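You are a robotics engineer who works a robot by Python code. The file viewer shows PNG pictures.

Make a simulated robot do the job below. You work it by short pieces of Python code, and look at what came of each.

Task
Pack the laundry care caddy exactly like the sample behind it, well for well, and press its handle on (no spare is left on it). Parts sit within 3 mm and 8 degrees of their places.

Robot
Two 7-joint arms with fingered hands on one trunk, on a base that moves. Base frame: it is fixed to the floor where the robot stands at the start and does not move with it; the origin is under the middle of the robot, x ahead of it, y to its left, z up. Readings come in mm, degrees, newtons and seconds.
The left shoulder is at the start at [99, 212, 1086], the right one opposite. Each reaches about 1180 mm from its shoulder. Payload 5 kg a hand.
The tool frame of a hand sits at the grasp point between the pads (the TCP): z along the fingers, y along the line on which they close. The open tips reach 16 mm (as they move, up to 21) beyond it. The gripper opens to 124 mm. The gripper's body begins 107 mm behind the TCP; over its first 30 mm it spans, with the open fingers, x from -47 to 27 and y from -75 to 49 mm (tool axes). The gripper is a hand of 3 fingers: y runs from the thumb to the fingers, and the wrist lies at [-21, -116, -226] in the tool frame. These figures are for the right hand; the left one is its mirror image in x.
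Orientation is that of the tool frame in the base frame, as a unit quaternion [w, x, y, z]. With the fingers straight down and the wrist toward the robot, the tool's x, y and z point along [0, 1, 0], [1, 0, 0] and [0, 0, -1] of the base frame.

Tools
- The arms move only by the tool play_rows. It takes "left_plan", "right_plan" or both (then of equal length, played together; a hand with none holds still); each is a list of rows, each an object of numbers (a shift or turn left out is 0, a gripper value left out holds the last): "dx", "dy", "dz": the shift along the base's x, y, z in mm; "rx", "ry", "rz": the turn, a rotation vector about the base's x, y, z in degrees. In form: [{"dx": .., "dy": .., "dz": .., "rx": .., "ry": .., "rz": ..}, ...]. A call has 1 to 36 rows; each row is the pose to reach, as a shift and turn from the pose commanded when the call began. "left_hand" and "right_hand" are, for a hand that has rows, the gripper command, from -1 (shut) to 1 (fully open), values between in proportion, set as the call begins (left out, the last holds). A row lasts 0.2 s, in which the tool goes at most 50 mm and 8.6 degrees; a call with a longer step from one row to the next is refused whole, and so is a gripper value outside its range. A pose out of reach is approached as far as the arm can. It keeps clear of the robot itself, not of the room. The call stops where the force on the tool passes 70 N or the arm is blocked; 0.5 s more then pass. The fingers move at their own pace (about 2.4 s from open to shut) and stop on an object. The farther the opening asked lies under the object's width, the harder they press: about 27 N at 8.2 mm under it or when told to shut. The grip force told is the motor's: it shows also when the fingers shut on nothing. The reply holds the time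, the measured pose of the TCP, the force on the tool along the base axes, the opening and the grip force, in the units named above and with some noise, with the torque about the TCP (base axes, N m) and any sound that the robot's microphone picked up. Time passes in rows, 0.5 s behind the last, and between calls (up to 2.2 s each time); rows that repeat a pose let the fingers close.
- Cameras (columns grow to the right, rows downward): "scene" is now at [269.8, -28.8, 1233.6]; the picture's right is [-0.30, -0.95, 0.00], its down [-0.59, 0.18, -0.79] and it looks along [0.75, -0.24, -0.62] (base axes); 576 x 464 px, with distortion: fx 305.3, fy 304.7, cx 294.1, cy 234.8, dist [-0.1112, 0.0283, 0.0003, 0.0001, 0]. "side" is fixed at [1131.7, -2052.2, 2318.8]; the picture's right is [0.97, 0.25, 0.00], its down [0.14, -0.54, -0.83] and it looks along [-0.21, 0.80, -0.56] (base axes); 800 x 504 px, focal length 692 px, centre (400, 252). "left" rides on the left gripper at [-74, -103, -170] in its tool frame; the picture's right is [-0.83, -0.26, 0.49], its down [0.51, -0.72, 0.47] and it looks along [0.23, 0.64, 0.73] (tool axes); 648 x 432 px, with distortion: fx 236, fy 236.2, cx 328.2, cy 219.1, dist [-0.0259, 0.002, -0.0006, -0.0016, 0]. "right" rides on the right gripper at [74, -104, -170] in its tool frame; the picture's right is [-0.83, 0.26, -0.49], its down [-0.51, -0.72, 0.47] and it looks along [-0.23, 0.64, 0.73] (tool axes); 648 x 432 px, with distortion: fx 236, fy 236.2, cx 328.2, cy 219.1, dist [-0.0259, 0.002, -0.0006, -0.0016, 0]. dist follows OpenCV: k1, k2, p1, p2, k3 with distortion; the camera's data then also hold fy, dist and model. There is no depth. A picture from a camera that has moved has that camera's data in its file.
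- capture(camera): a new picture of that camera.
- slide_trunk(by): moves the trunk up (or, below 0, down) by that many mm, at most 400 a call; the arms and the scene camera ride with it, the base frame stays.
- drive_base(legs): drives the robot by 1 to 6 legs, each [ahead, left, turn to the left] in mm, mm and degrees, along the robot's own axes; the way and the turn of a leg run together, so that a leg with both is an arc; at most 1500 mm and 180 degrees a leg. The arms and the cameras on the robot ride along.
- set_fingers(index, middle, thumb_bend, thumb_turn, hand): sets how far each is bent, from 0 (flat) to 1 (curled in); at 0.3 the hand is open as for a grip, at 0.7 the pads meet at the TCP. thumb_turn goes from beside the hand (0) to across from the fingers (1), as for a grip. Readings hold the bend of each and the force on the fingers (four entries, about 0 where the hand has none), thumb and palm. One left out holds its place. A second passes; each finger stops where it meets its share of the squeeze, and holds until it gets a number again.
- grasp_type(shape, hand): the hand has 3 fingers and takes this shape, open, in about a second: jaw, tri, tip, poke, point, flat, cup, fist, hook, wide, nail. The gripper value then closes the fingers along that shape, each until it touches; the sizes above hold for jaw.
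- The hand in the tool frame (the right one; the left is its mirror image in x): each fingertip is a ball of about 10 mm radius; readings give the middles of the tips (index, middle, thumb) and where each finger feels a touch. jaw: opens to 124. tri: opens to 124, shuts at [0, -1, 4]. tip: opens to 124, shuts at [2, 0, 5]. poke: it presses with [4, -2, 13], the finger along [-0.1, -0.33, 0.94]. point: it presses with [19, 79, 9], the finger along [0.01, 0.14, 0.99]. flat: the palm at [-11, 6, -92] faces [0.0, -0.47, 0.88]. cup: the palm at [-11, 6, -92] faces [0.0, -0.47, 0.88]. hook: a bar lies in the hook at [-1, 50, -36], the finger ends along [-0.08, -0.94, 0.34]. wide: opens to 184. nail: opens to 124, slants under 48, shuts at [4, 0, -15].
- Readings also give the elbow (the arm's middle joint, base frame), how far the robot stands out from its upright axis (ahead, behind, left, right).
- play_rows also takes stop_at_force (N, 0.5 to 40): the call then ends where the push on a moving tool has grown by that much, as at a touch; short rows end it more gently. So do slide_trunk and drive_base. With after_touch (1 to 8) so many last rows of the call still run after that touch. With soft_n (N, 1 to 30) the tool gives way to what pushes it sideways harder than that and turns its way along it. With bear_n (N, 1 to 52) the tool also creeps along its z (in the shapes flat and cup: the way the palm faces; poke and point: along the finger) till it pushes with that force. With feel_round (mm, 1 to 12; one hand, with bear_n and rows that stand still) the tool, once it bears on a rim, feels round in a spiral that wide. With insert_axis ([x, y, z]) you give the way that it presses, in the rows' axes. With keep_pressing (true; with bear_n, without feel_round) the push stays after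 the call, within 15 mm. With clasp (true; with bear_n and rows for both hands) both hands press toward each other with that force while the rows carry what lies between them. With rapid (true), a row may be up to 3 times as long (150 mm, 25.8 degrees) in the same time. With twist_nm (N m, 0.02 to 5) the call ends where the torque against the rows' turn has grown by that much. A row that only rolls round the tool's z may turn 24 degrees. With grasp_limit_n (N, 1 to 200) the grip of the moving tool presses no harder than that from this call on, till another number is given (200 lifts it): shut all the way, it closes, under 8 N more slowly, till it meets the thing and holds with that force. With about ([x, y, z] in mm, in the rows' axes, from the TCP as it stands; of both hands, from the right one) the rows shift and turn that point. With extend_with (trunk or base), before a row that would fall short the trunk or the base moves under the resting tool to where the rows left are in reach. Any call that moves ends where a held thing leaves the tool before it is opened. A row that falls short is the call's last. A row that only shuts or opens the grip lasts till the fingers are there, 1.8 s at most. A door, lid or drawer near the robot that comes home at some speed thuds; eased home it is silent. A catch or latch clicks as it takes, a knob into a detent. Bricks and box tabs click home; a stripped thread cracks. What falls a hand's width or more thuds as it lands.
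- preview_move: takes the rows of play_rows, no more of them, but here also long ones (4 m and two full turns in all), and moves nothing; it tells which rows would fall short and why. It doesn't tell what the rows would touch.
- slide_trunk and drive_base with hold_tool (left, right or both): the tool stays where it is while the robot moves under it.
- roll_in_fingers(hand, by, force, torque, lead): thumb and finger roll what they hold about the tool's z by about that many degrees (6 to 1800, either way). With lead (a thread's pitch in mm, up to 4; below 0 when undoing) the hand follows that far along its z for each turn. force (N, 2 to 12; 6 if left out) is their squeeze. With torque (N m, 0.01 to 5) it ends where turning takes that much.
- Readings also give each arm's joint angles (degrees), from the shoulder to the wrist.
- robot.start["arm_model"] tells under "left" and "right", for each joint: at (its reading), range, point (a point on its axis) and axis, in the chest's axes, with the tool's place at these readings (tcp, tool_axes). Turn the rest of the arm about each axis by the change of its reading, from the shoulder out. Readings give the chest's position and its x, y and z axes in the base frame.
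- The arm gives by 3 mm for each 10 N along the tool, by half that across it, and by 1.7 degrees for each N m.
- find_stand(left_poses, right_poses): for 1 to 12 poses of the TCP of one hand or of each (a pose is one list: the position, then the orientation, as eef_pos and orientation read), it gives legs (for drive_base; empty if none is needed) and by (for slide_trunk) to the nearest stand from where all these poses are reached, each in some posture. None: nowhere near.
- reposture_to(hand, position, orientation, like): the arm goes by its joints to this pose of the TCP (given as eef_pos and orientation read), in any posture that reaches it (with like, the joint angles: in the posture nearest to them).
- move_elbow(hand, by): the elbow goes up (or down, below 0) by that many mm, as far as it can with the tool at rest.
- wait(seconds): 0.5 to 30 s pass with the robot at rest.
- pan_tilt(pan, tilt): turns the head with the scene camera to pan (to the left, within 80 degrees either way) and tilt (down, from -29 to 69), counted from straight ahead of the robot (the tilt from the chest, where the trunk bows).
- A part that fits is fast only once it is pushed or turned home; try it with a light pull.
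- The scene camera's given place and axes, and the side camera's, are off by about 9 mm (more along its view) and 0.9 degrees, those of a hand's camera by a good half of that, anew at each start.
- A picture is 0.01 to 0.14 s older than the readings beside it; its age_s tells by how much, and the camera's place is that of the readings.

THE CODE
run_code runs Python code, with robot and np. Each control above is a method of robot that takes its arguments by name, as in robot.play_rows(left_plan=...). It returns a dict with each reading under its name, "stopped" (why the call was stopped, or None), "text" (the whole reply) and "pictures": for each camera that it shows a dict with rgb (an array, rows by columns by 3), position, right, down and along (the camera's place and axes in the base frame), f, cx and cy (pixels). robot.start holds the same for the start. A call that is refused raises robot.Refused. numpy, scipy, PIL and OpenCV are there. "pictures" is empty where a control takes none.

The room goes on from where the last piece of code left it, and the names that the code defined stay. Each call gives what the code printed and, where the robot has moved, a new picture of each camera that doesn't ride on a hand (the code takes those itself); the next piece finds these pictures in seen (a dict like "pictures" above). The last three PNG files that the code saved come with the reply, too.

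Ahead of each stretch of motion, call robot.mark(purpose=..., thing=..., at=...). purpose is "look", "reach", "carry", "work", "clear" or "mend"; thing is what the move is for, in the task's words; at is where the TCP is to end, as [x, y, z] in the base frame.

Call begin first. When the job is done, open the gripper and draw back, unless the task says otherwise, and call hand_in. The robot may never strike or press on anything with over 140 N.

Request:
begin()

```text
The code runs in /workdir/runs/start0.
t: 0.0
left_eef_pos: [751.1, 11.8, 1085.2]
left_orientation: [0.0, 0.707, 0.707, 0.0]
left_force: [0.3, 0.3, 0.1]
left_torque: [-0.01, 0.01, -0.02]
left_opening: 123.9
left_gripper_force: 0.1
left_shape: jaw
left_bend: [0.3, 0.3, 0.3, 0.97]
left_finger forces: [0.1, 0.0, 0.0, 0.1, 0.1, 0.1]
left_fingertips: [[-8.1, 71.8, 3.2], [16.7, 72.0, 5.3], [1.0, -72.1, 2.9]]
left_joint angles: [117.0, 22.5, -49.1, 106.6, 51.1, -115.2, 59.3]
left_elbow: [549.7, 372.1, 1038.2]
right_eef_pos: [520.1, -504.4, 1135.7]
right_orientation: [0.0, 0.707, 0.707, 0.0]
right_force: [0.0, -0.3, 0.0]
right_torque: [0.05, 0.0, 0.02]
right_opening: 123.7
right_gripper_force: 0.0
right_shape: jaw
right_bend: [0.3, 0.3, 0.3, 0.97]
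right_finger forces: [0.0, 0.0, 0.0, 0.0, 0.0, 0.1]
right_fingertips: [[9.3, 71.4, 4.0], [-16.0, 73.0, 4.9], [-0.1, -71.9, 2.7]]
right_joint angles: [39.3, 83.4, 42.4, 120.9, 89.6, -100.0, 26.7]
right_elbow: [127.9, -689.9, 1060.8]
trunk travel left (down, up): [-275.0, 288.0]
robot x, y, heading: [-2.8, 3.9, 0.2]
stands out: [846.0, 297.0, 458.0, 771.0]
chest position: [81.6, 0.2, 1099.3]
chest axes: [[0.8074, 0.0, -0.59], [0.0, 1.0, 0.0], [0.59, 0.0, 0.8074]]
head pan, tilt: [-17.4, 38.0]
at 0 s; pictures: scene, side
```

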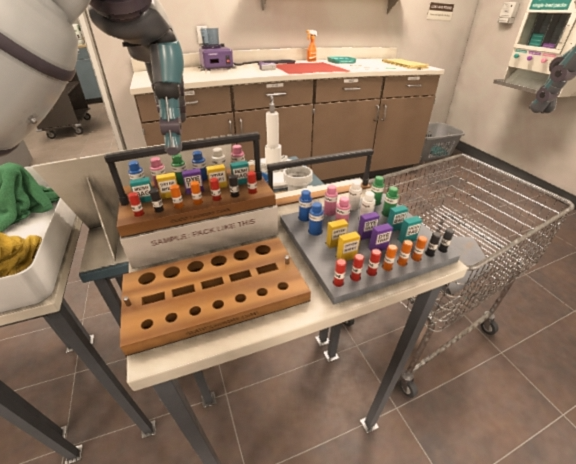

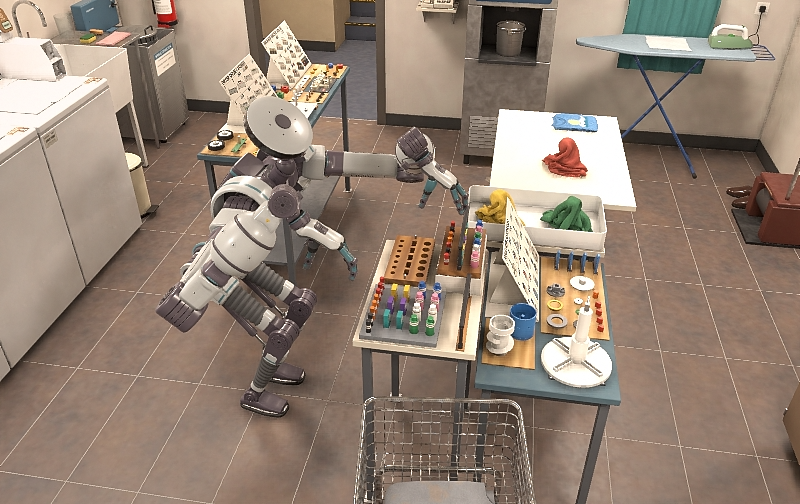

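```python
from PIL import Image
import cv2, json
print(robot.start.keys())
for k,v in robot.start['pictures'].items():
    print(k,{a:b for a,b in v.items() if a!='rgb'})
def save(p,name,scale=2,crop=None):
    im=p['rgb'] if isinstance(p,dict) else p
    if crop: im=im[crop[1]:crop[3],crop[0]:crop[2]]
    im=cv2.resize(im,None,fx=scale,fy=scale,interpolation=cv2.INTER_CUBIC)
    Image.fromarray(im).save(name)
S0=robot.start['pictures']['scene']
save(S0,'a.png',4,(100,120,480,380))
r=robot.capture(camera='left'); print(r['text'])
L0=r['pictures']['left']; save(L0,'l.png',2)
r=robot.capture(camera='right');R0=r['pictures']['right']; save(R0,'r.png',2)
print({a:b for a,b in L0.items() if a!='rgb'})
print(robot.start['arm_model'])
```

```text
dict_keys(['stopped', 'text', 't', 'left_eef_pos', 'left_orientation', 'left_force', 'left_torque', 'left_opening', 'left_gripper_force', 'left_shape', 'left_bend', 'left_finger forces', 'left_fingertips', 'left_joint angles', 'left_elbow', 'right_eef_pos', 'right_orientation', 'right_force', 'right_torque', 'right_opening', 'right_gripper_force', 'right_shape', 'right_bend', 'right_finger forces', 'right_fingertips', 'right_joint angles', 'right_elbow', 'trunk travel left (down, up)', 'robot x, y, heading', 'stands out', 'chest position', 'chest axes', 'head pan, tilt', 'pictures', 'arm_model'])
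scene {'position': array([ 269.8,  -28.8, 1233.6]), 'right': array([-0.2986, -0.9544,  0.    ]), 'down': array([-0.5881,  0.184 , -0.7876]), 'along': array([ 0.7517, -0.2352, -0.6162]), 'f': 305.3, 'cx': 294.1, 'cy': 234.8, 'fy': 304.7, 'dist': array([-1.112e-01,  2.830e-02,  3.000e-04,  1.000e-04,  0.000e+00]), 'model': 'radial', 'age_s': 0.041}
right {'position': array([ 417. , -430.9, 1305.7]), 'right': array([ 0.2591, -0.8307,  0.4929]), 'down': array([-0.7224, -0.5054, -0.4719]), 'along': array([ 0.6411, -0.2338, -0.731 ]), 'f': 236.0, 'cx': 328.2, 'cy': 219.1, 'fy': 236.2, 'dist': array([-0.0259,  0.002 , -0.0006, -0.0016,  0.    ]), 'model': 'radial', 'age_s': 0.014}
left {'position': array([ 646.6,  -63.2, 1255.2]), 'right': array([-0.261 , -0.8308, -0.4916]), 'down': array([-0.7214,  0.5063, -0.4726]), 'along': array([ 0.6415,  0.2313, -0.7315]), 'f': 236.0, 'cx': 328.2, 'cy': 219.1, 'fy': 236.2, 'dist': array([-0.0259,  0.002 , -0.0006, -0.0016,  0.    ]), 'model': 'radial', 'age_s': 0.026}
side {'position': array([ 1131.7, -2052.2,  2318.8]), 'right': array([0.9682, 0.2501, 0.    ]), 'down': array([ 0.1397, -0.5409, -0.8294]), 'along': array([-0.2074,  0.803 , -0.5587]), 'f': 692.4, 'cx': 400.0, 'cy': 252.0, 'age_s': 0.014}
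taken
{'position': array([ 646.6,  -63.2, 1255.2]), 'right': array([-0.261 , -0.8308, -0.4916]), 'down': array([-0.7214,  0.5063, -0.4726]), 'along': array([ 0.6415,  0.2313, -0.7315]), 'f': 236.0, 'cx': 328.2, 'cy': 219.1, 'fy': 236.2, 'dist': array([-0.0259,  0.002 , -0.0006, -0.0016,  0.    ]), 'model': 'radial', 'age_s': 0.026}
{'left': {'at': [116.98, 22.5, -49.09, 106.56, 51.07, -115.17, 59.32], 'range': [[-66.0, 170.0], [-23.0, 147.0], [-147.0, 147.0], [2.0, 144.0], [-164.0, 164.0], [-115.0, 115.0], [-172.0, 172.0]], 'point': [[20.0, 127.9, 0.0], [20.0, 211.7, 0.0], [138.2, 266.6, 60.1], [412.5, 369.7, 226.2], [401.9, 265.8, 327.8], [320.1, 32.1, 497.7], [372.7, 32.1, 481.8]], 'axis': [[0.0, -1.0, 0.0], [-0.4536, 0.0, 0.8912], [-0.8234, -0.3827, -0.4191], [0.5661, -0.6051, -0.5598], [0.2724, 0.7783, -0.5657], [-0.2494, -0.5108, -0.8228], [-0.9569, -0.0004, 0.2904]], 'slides': [False, False, False, False, False, False, False], 'tcp': [546.6, 10.8, 383.8], 'tool_axes': [[-0.0006, 1.0, -0.0004], [0.8078, 0.0007, 0.5895], [0.5895, 0.0, -0.8078]]}, 'right': {'at': [39.34, 83.37, 42.41, 120.88, 89.57, -100.03, 26.74], 'range': [[-66.0, 170.0], [-23.0, 147.0], [-147.0, 147.0], [2.0, 144.0], [-164.0, 164.0], [-115.0, 115.0], [-172.0, 172.0]], 'point': [[20.0, -128.0, 0.0], [20.0, -211.7, 0.0], [30.5, -354.3, -12.8], [60.3, -689.7, -7.3], [77.7, -659.2, 134.2], [104.1, -526.2, 402.1], [156.7, -526.1, 386.2]], 'axis': [[0.0, -1.0, 0.0], [-0.7733, 0.0, -0.634], [0.0732, -0.9933, -0.0893], [-0.9865, -0.0853, 0.1396], [0.088, 0.443, 0.8922], [0.1305, -0.8931, 0.4306], [0.9571, 0.0002, -0.2897]], 'slides': [False, False, False, False, False, False, False], 'tcp': [330.6, -504.8, 288.3], 'tool_axes': [[-0.0002, 1.0, 0.0001], [0.8074, 0.0001, 0.59], [0.59, 0.0001, -0.8074]]}}
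at 0 s; pictures: a.png, l.png, r.png
```

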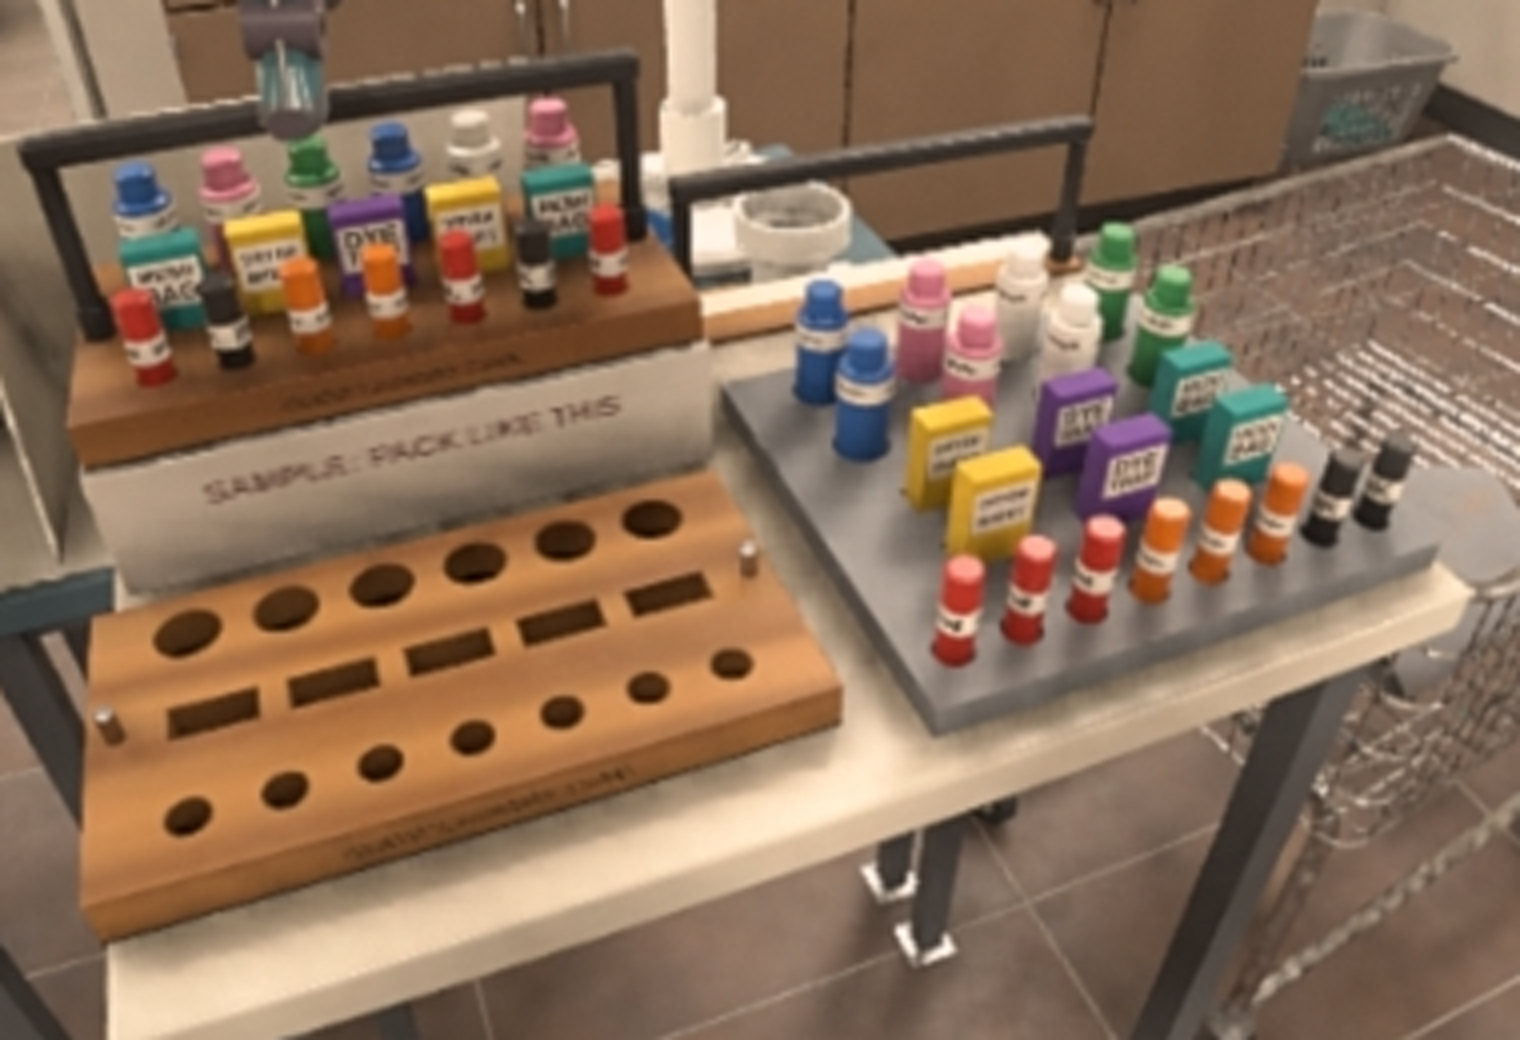

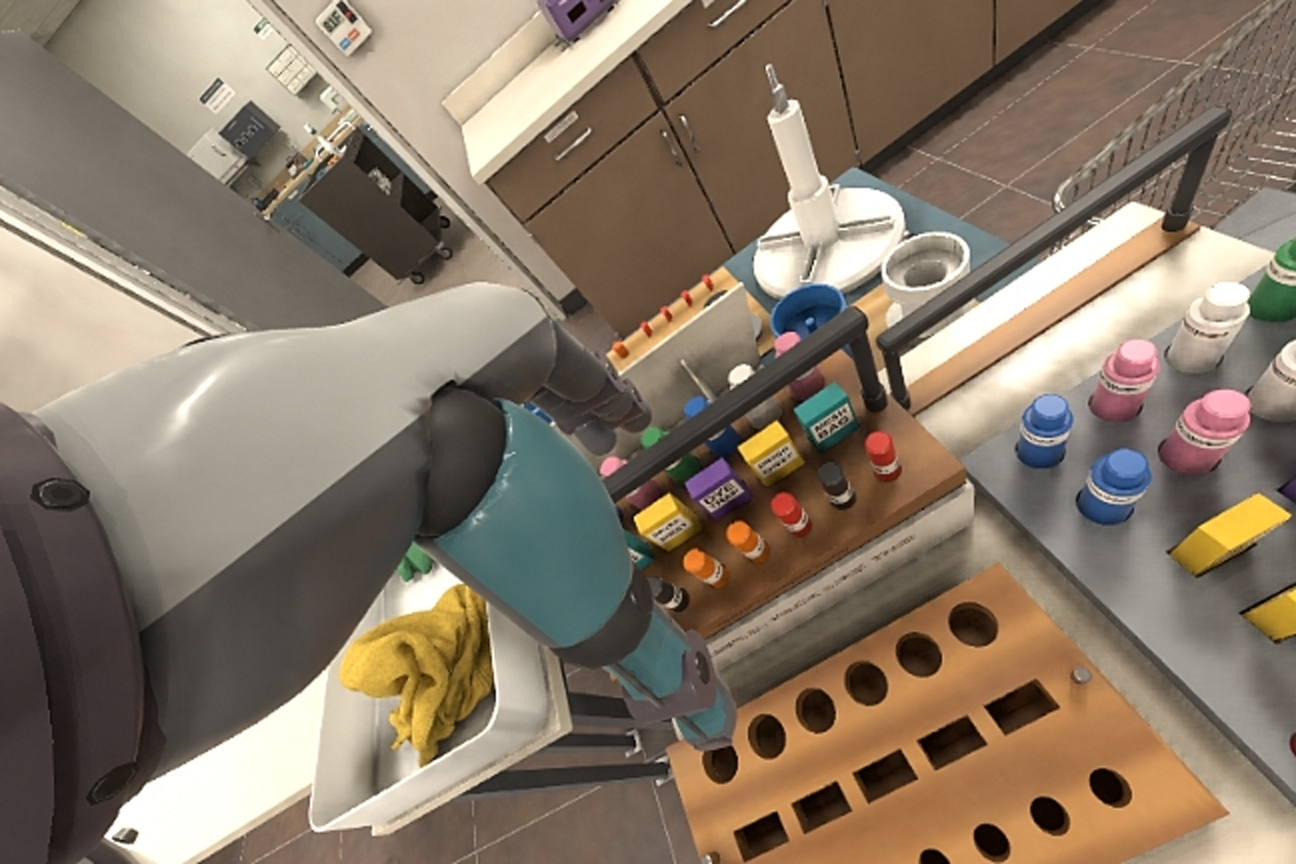

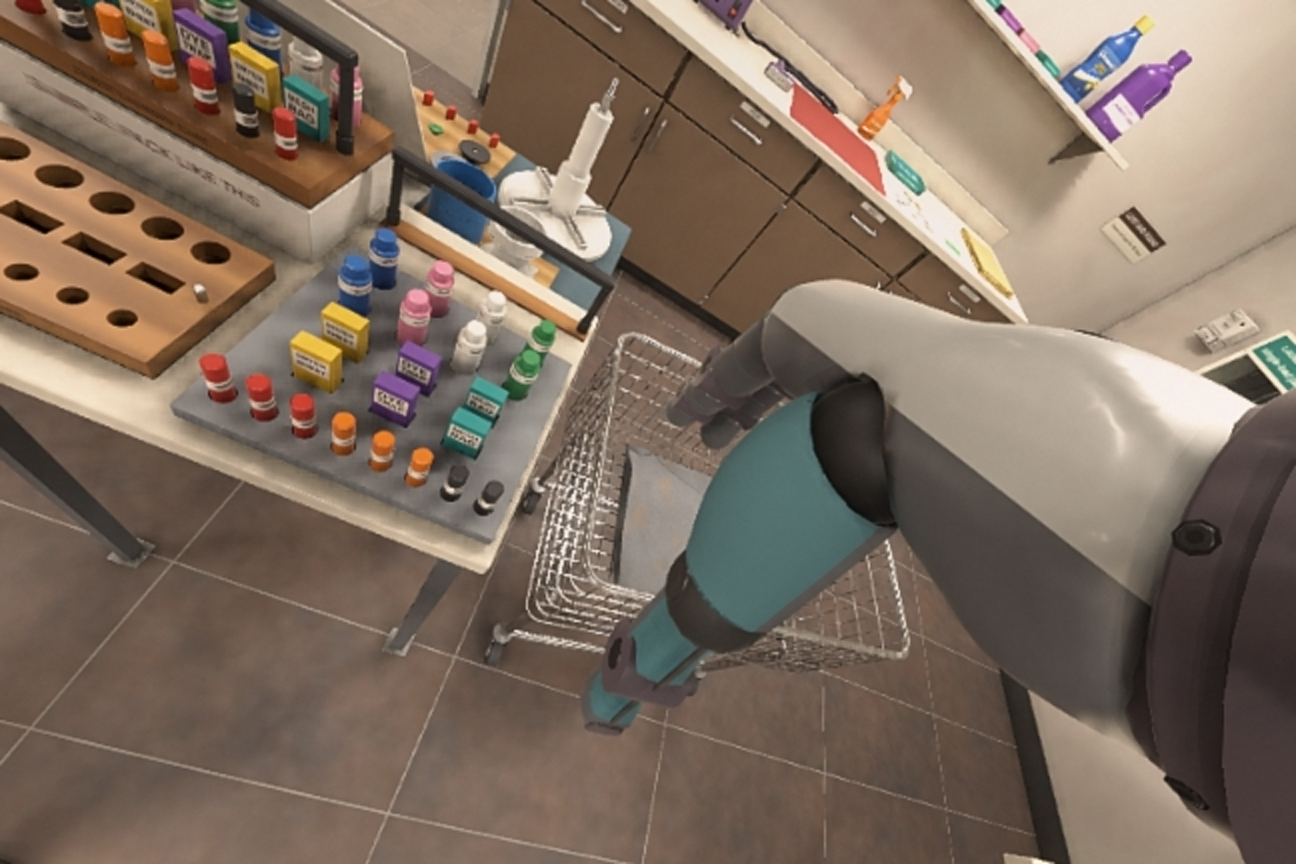

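```python
def cap(cam,n=6):
    ps=[robot.capture(camera=cam)['pictures'][cam] for i in range(n)]
    p=dict(ps[-1]); p['rgb']=np.mean([q['rgb'].astype(float) for q in ps],0).round().astype(np.uint8)
    for k in ['position','right','down','along']:
        p[k]=np.mean([q[k] for q in ps],0)
    p['cam']=cam
    return p
S0=cap('scene');L0=cap('left');R0=cap('right');D0=cap('side')
print(robot.capture(camera='scene').keys())
def grid(p,name,crop,scale=6,step=10,pts=None):
    im=p['rgb'][crop[1]:crop[3],crop[0]:crop[2]]
    im=cv2.resize(im,None,fx=scale,fy=scale,interpolation=cv2.INTER_CUBIC).copy()
    H,W=im.shape[:2]
    for x in range((crop[0]//step+1)*step,crop[2],step):
        X=int((x-crop[0]+.5)*scale); cv2.line(im,(X,0),(X,8),(0,255,255),1); cv2.line(im,(X,H-8),(X,H),(0,255,255),1)
        if x%(2*step)==0: cv2.putText(im,str(x),(X-14,22),0,.45,(0,255,255),1)
    for y in range((crop[1]//step+1)*step,crop[3],step):
        Y=int((y-crop[1]+.5)*scale); cv2.line(im,(0,Y),(8,Y),(0,255,255),1); cv2.line(im,(W-8,Y),(W,Y),(0,255,255),1)
        if y%(2*step)==0: cv2.putText(im,str(y),(10,Y+4),0,.45,(0,255,255),1)
    if pts is not None:
        for q in pts:
            X=(q[0]-crop[0]+.5)*scale-.5;Y=(q[1]-crop[1]+.5)*scale-.5
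            cv2.drawMarker(im,(int(round(X)),int(round(Y))),(0,255,0),cv2.MARKER_CROSS,9,1)
    Image.fromarray(im).save(name)
grid(S0,'a.png',(100,130,290,260),8)
grid(L0,'b.png',(290,130,520,330),6)
grid(D0,'c.png',(340,200,520,370),7)
```

```text
dict_keys(['stopped', 'text', 'taken', 'pictures'])
at 0 s; pictures: a.png, b.png, c.png
```

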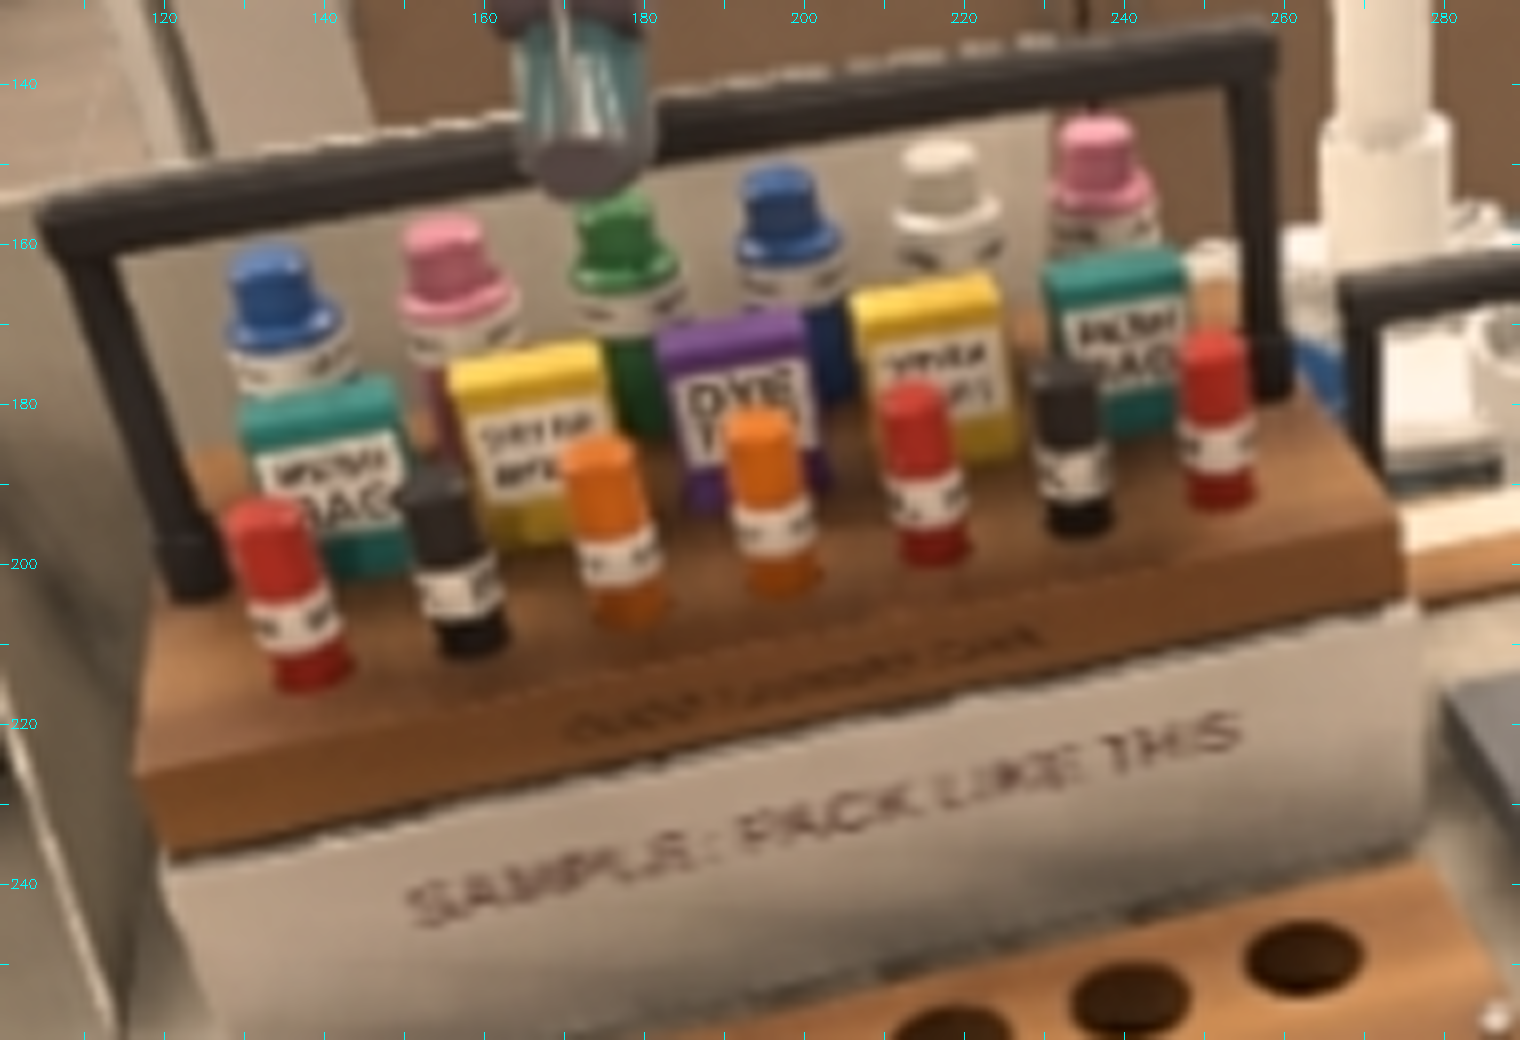

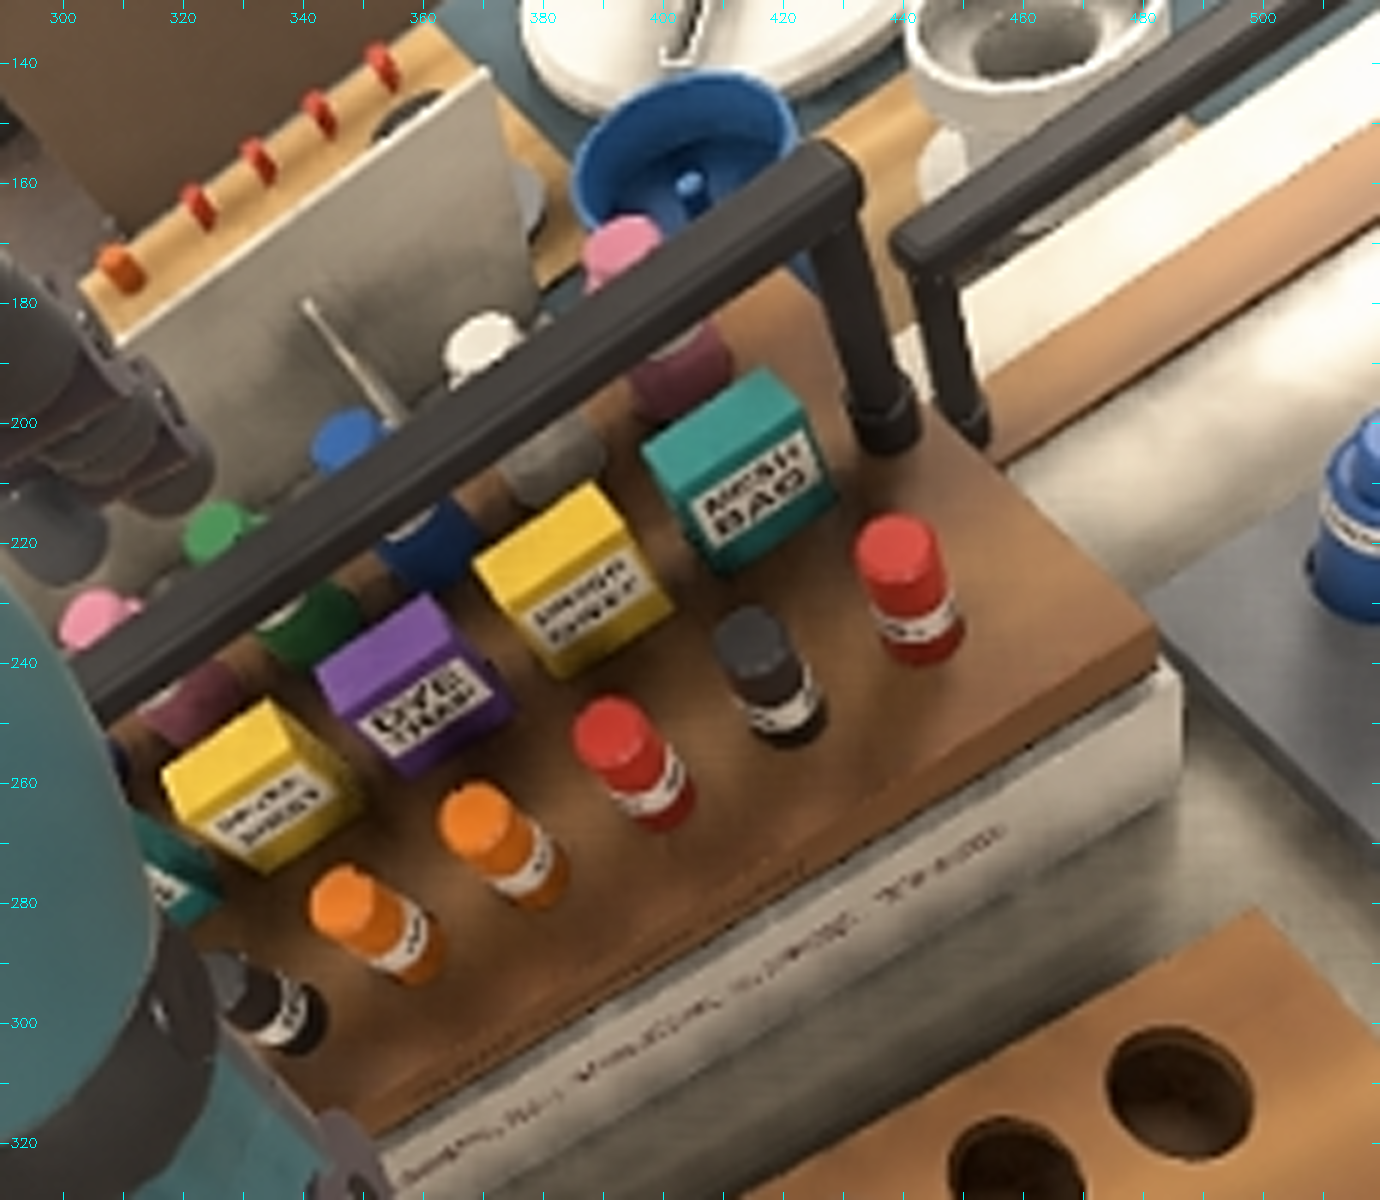

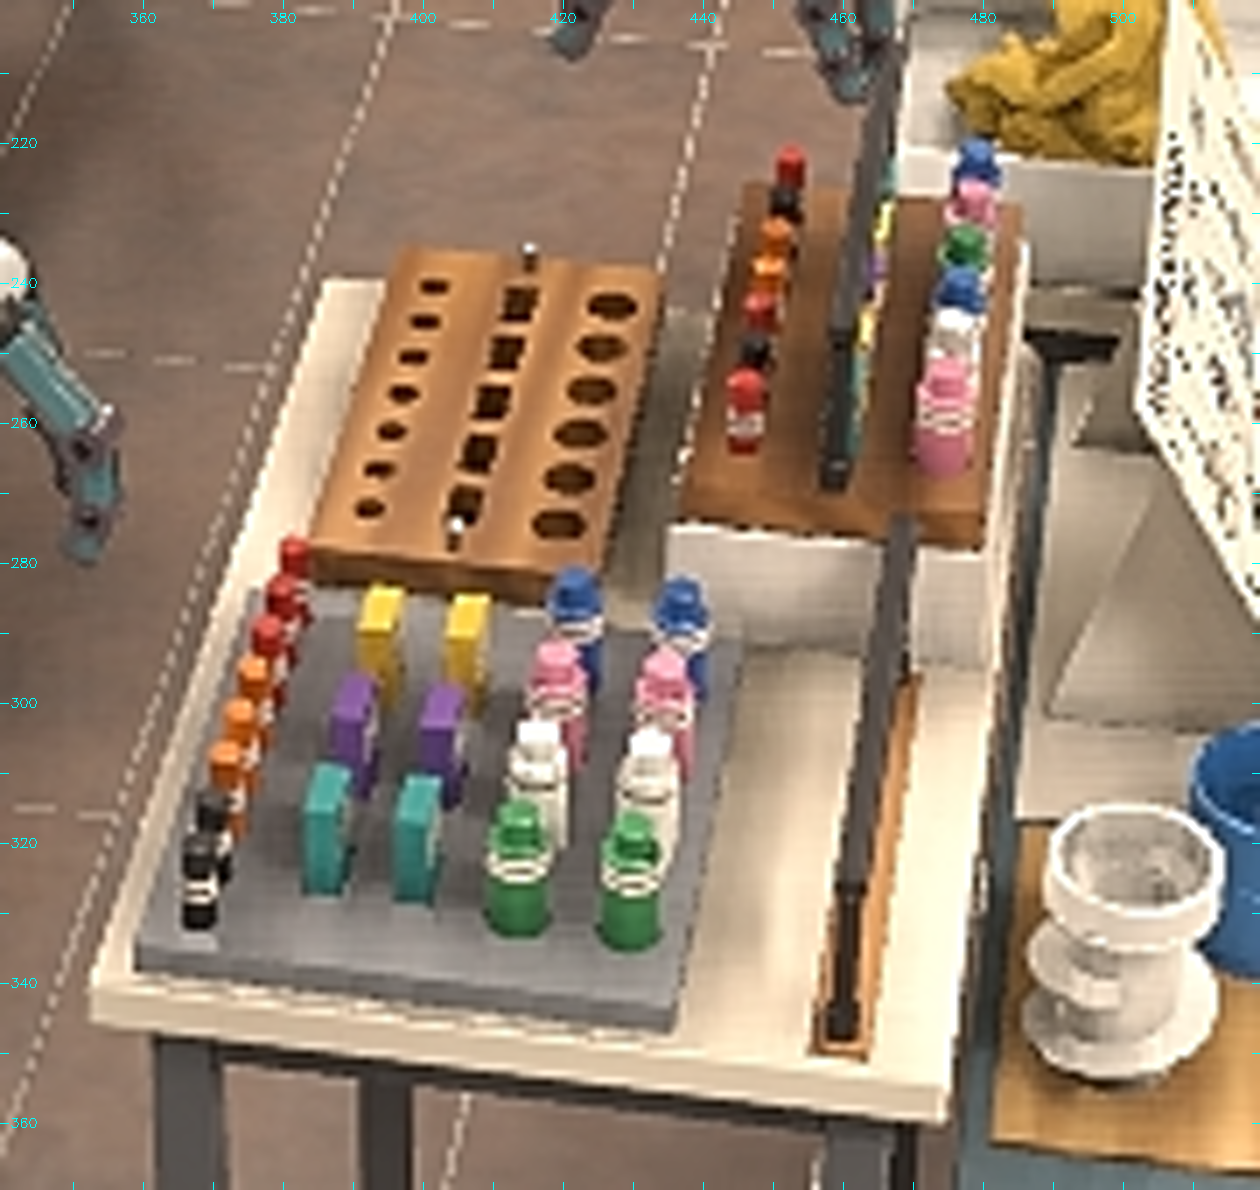

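```python
grid(S0,'a.png',(110,230,320,365),7)
grid(L0,'b.png',(325,270,625,432),5)
grid(R0,'c.png',(0,50,150,200),8)
```

```text
at 0 s; pictures: a.png, b.png, c.png
```

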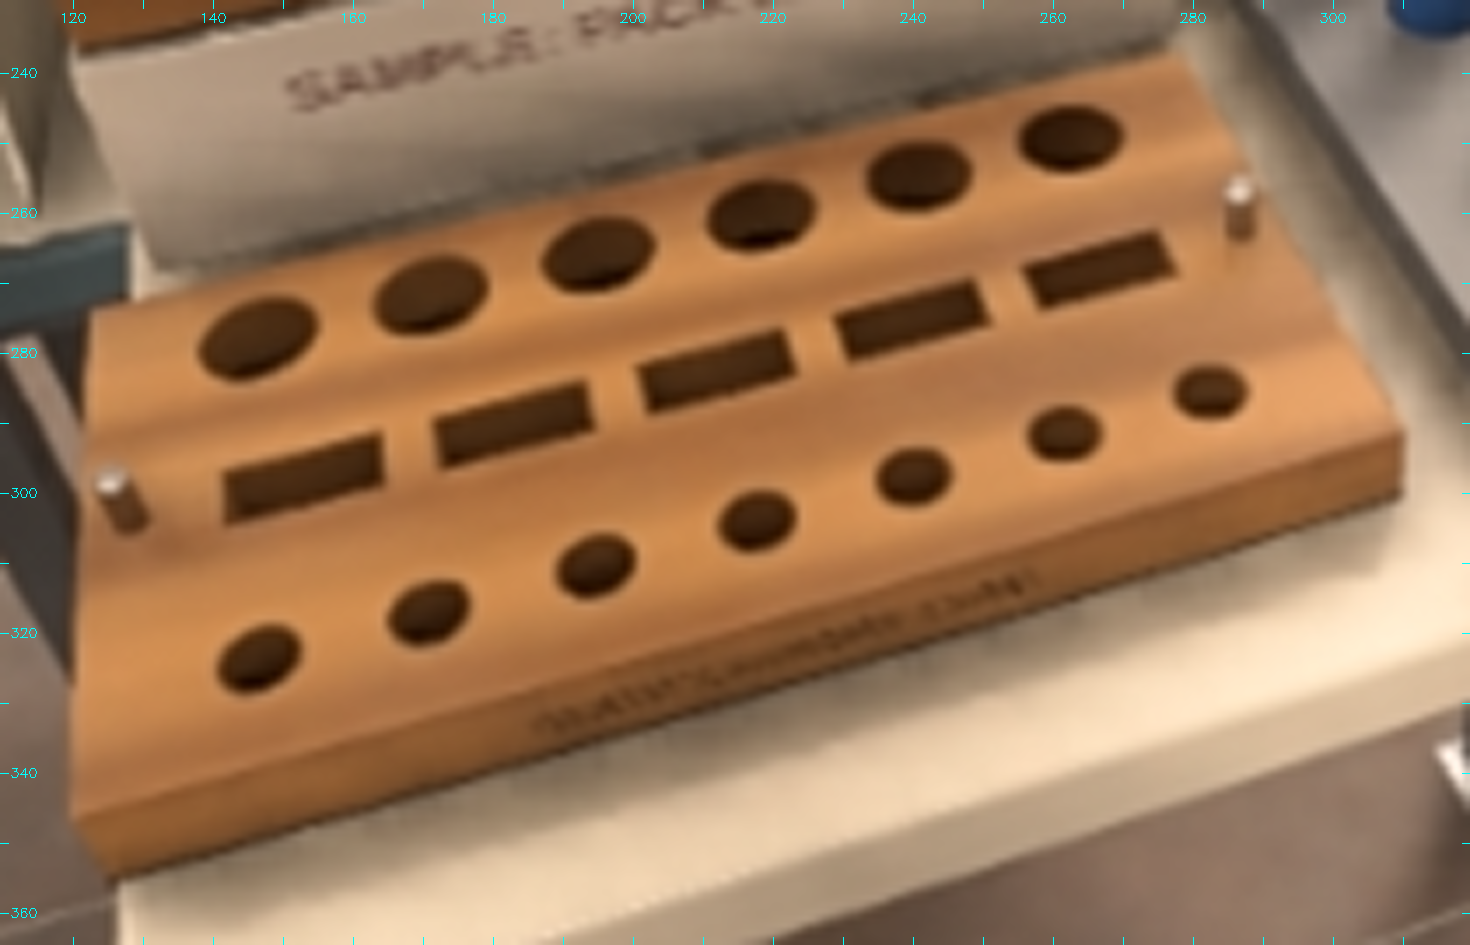

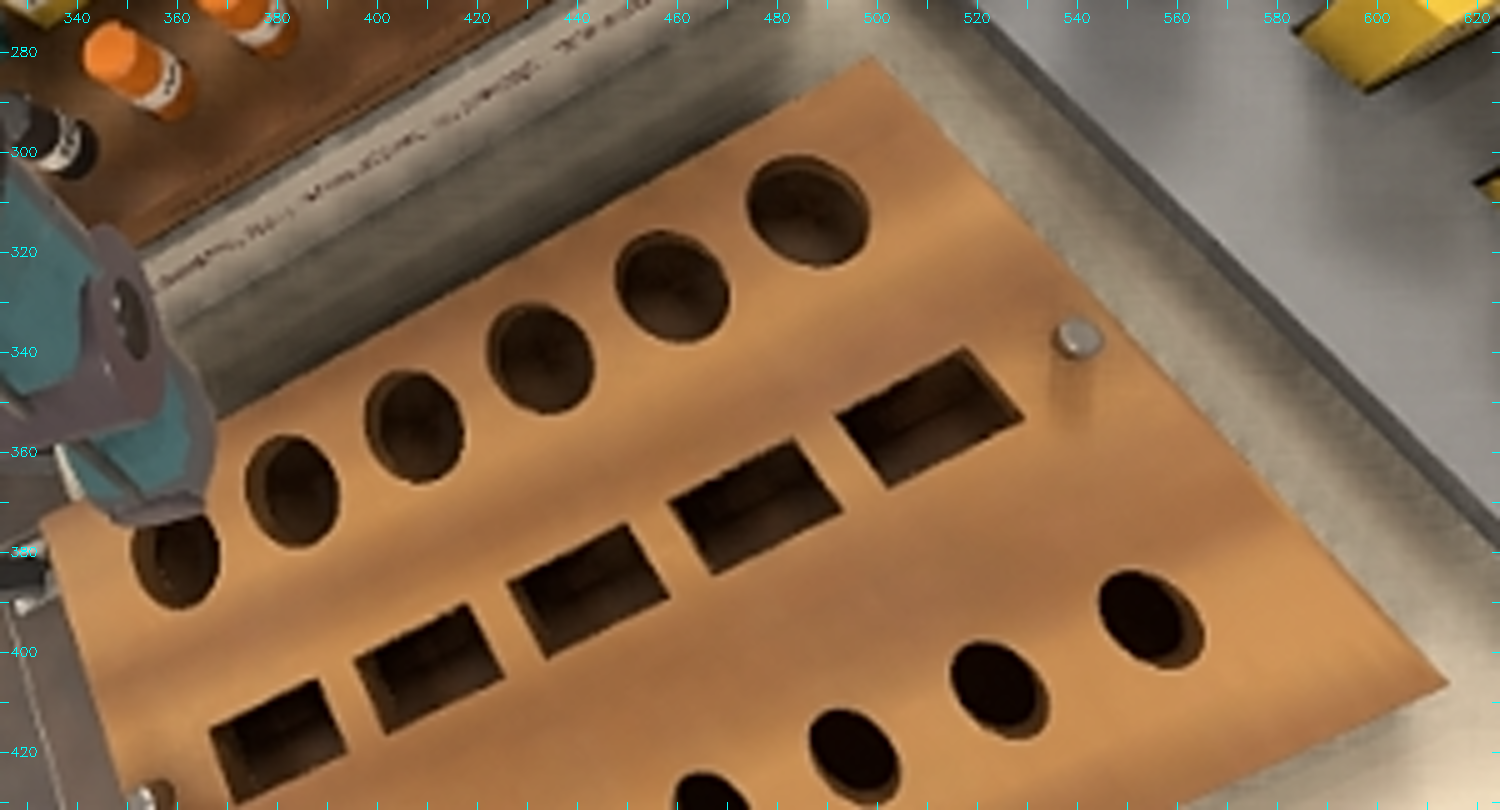

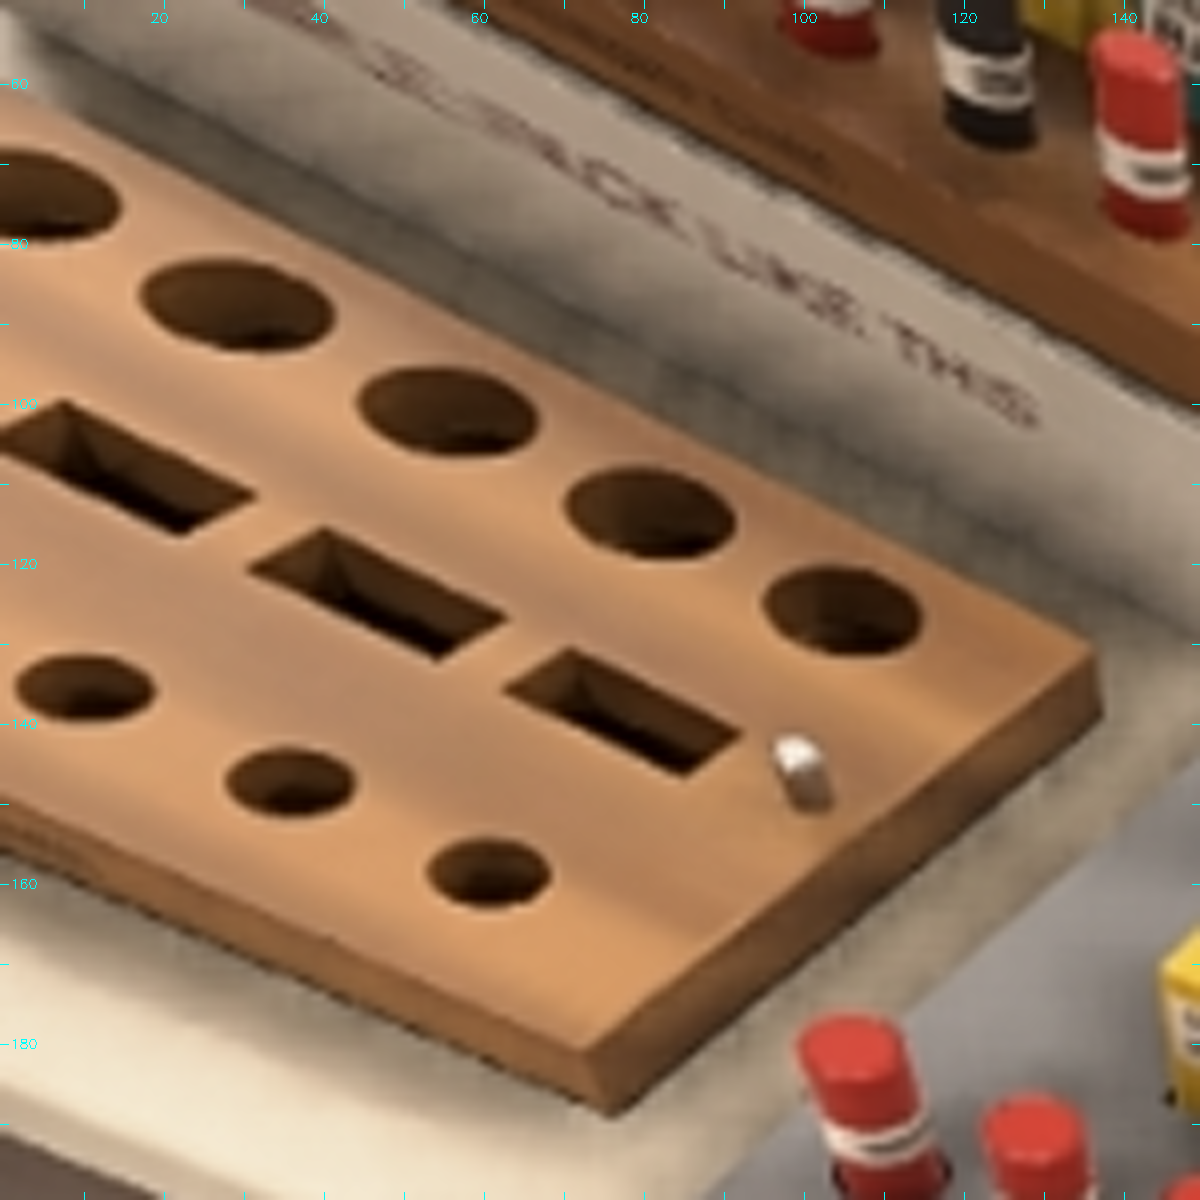

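```python
grid(S0,'a.png',(260,140,475,310),7)
grid(L0,'b.png',(430,40,648,330),5)
grid(R0,'c.png',(80,65,320,295),6)
```

```text
at 0 s; pictures: a.png, b.png, c.png
```

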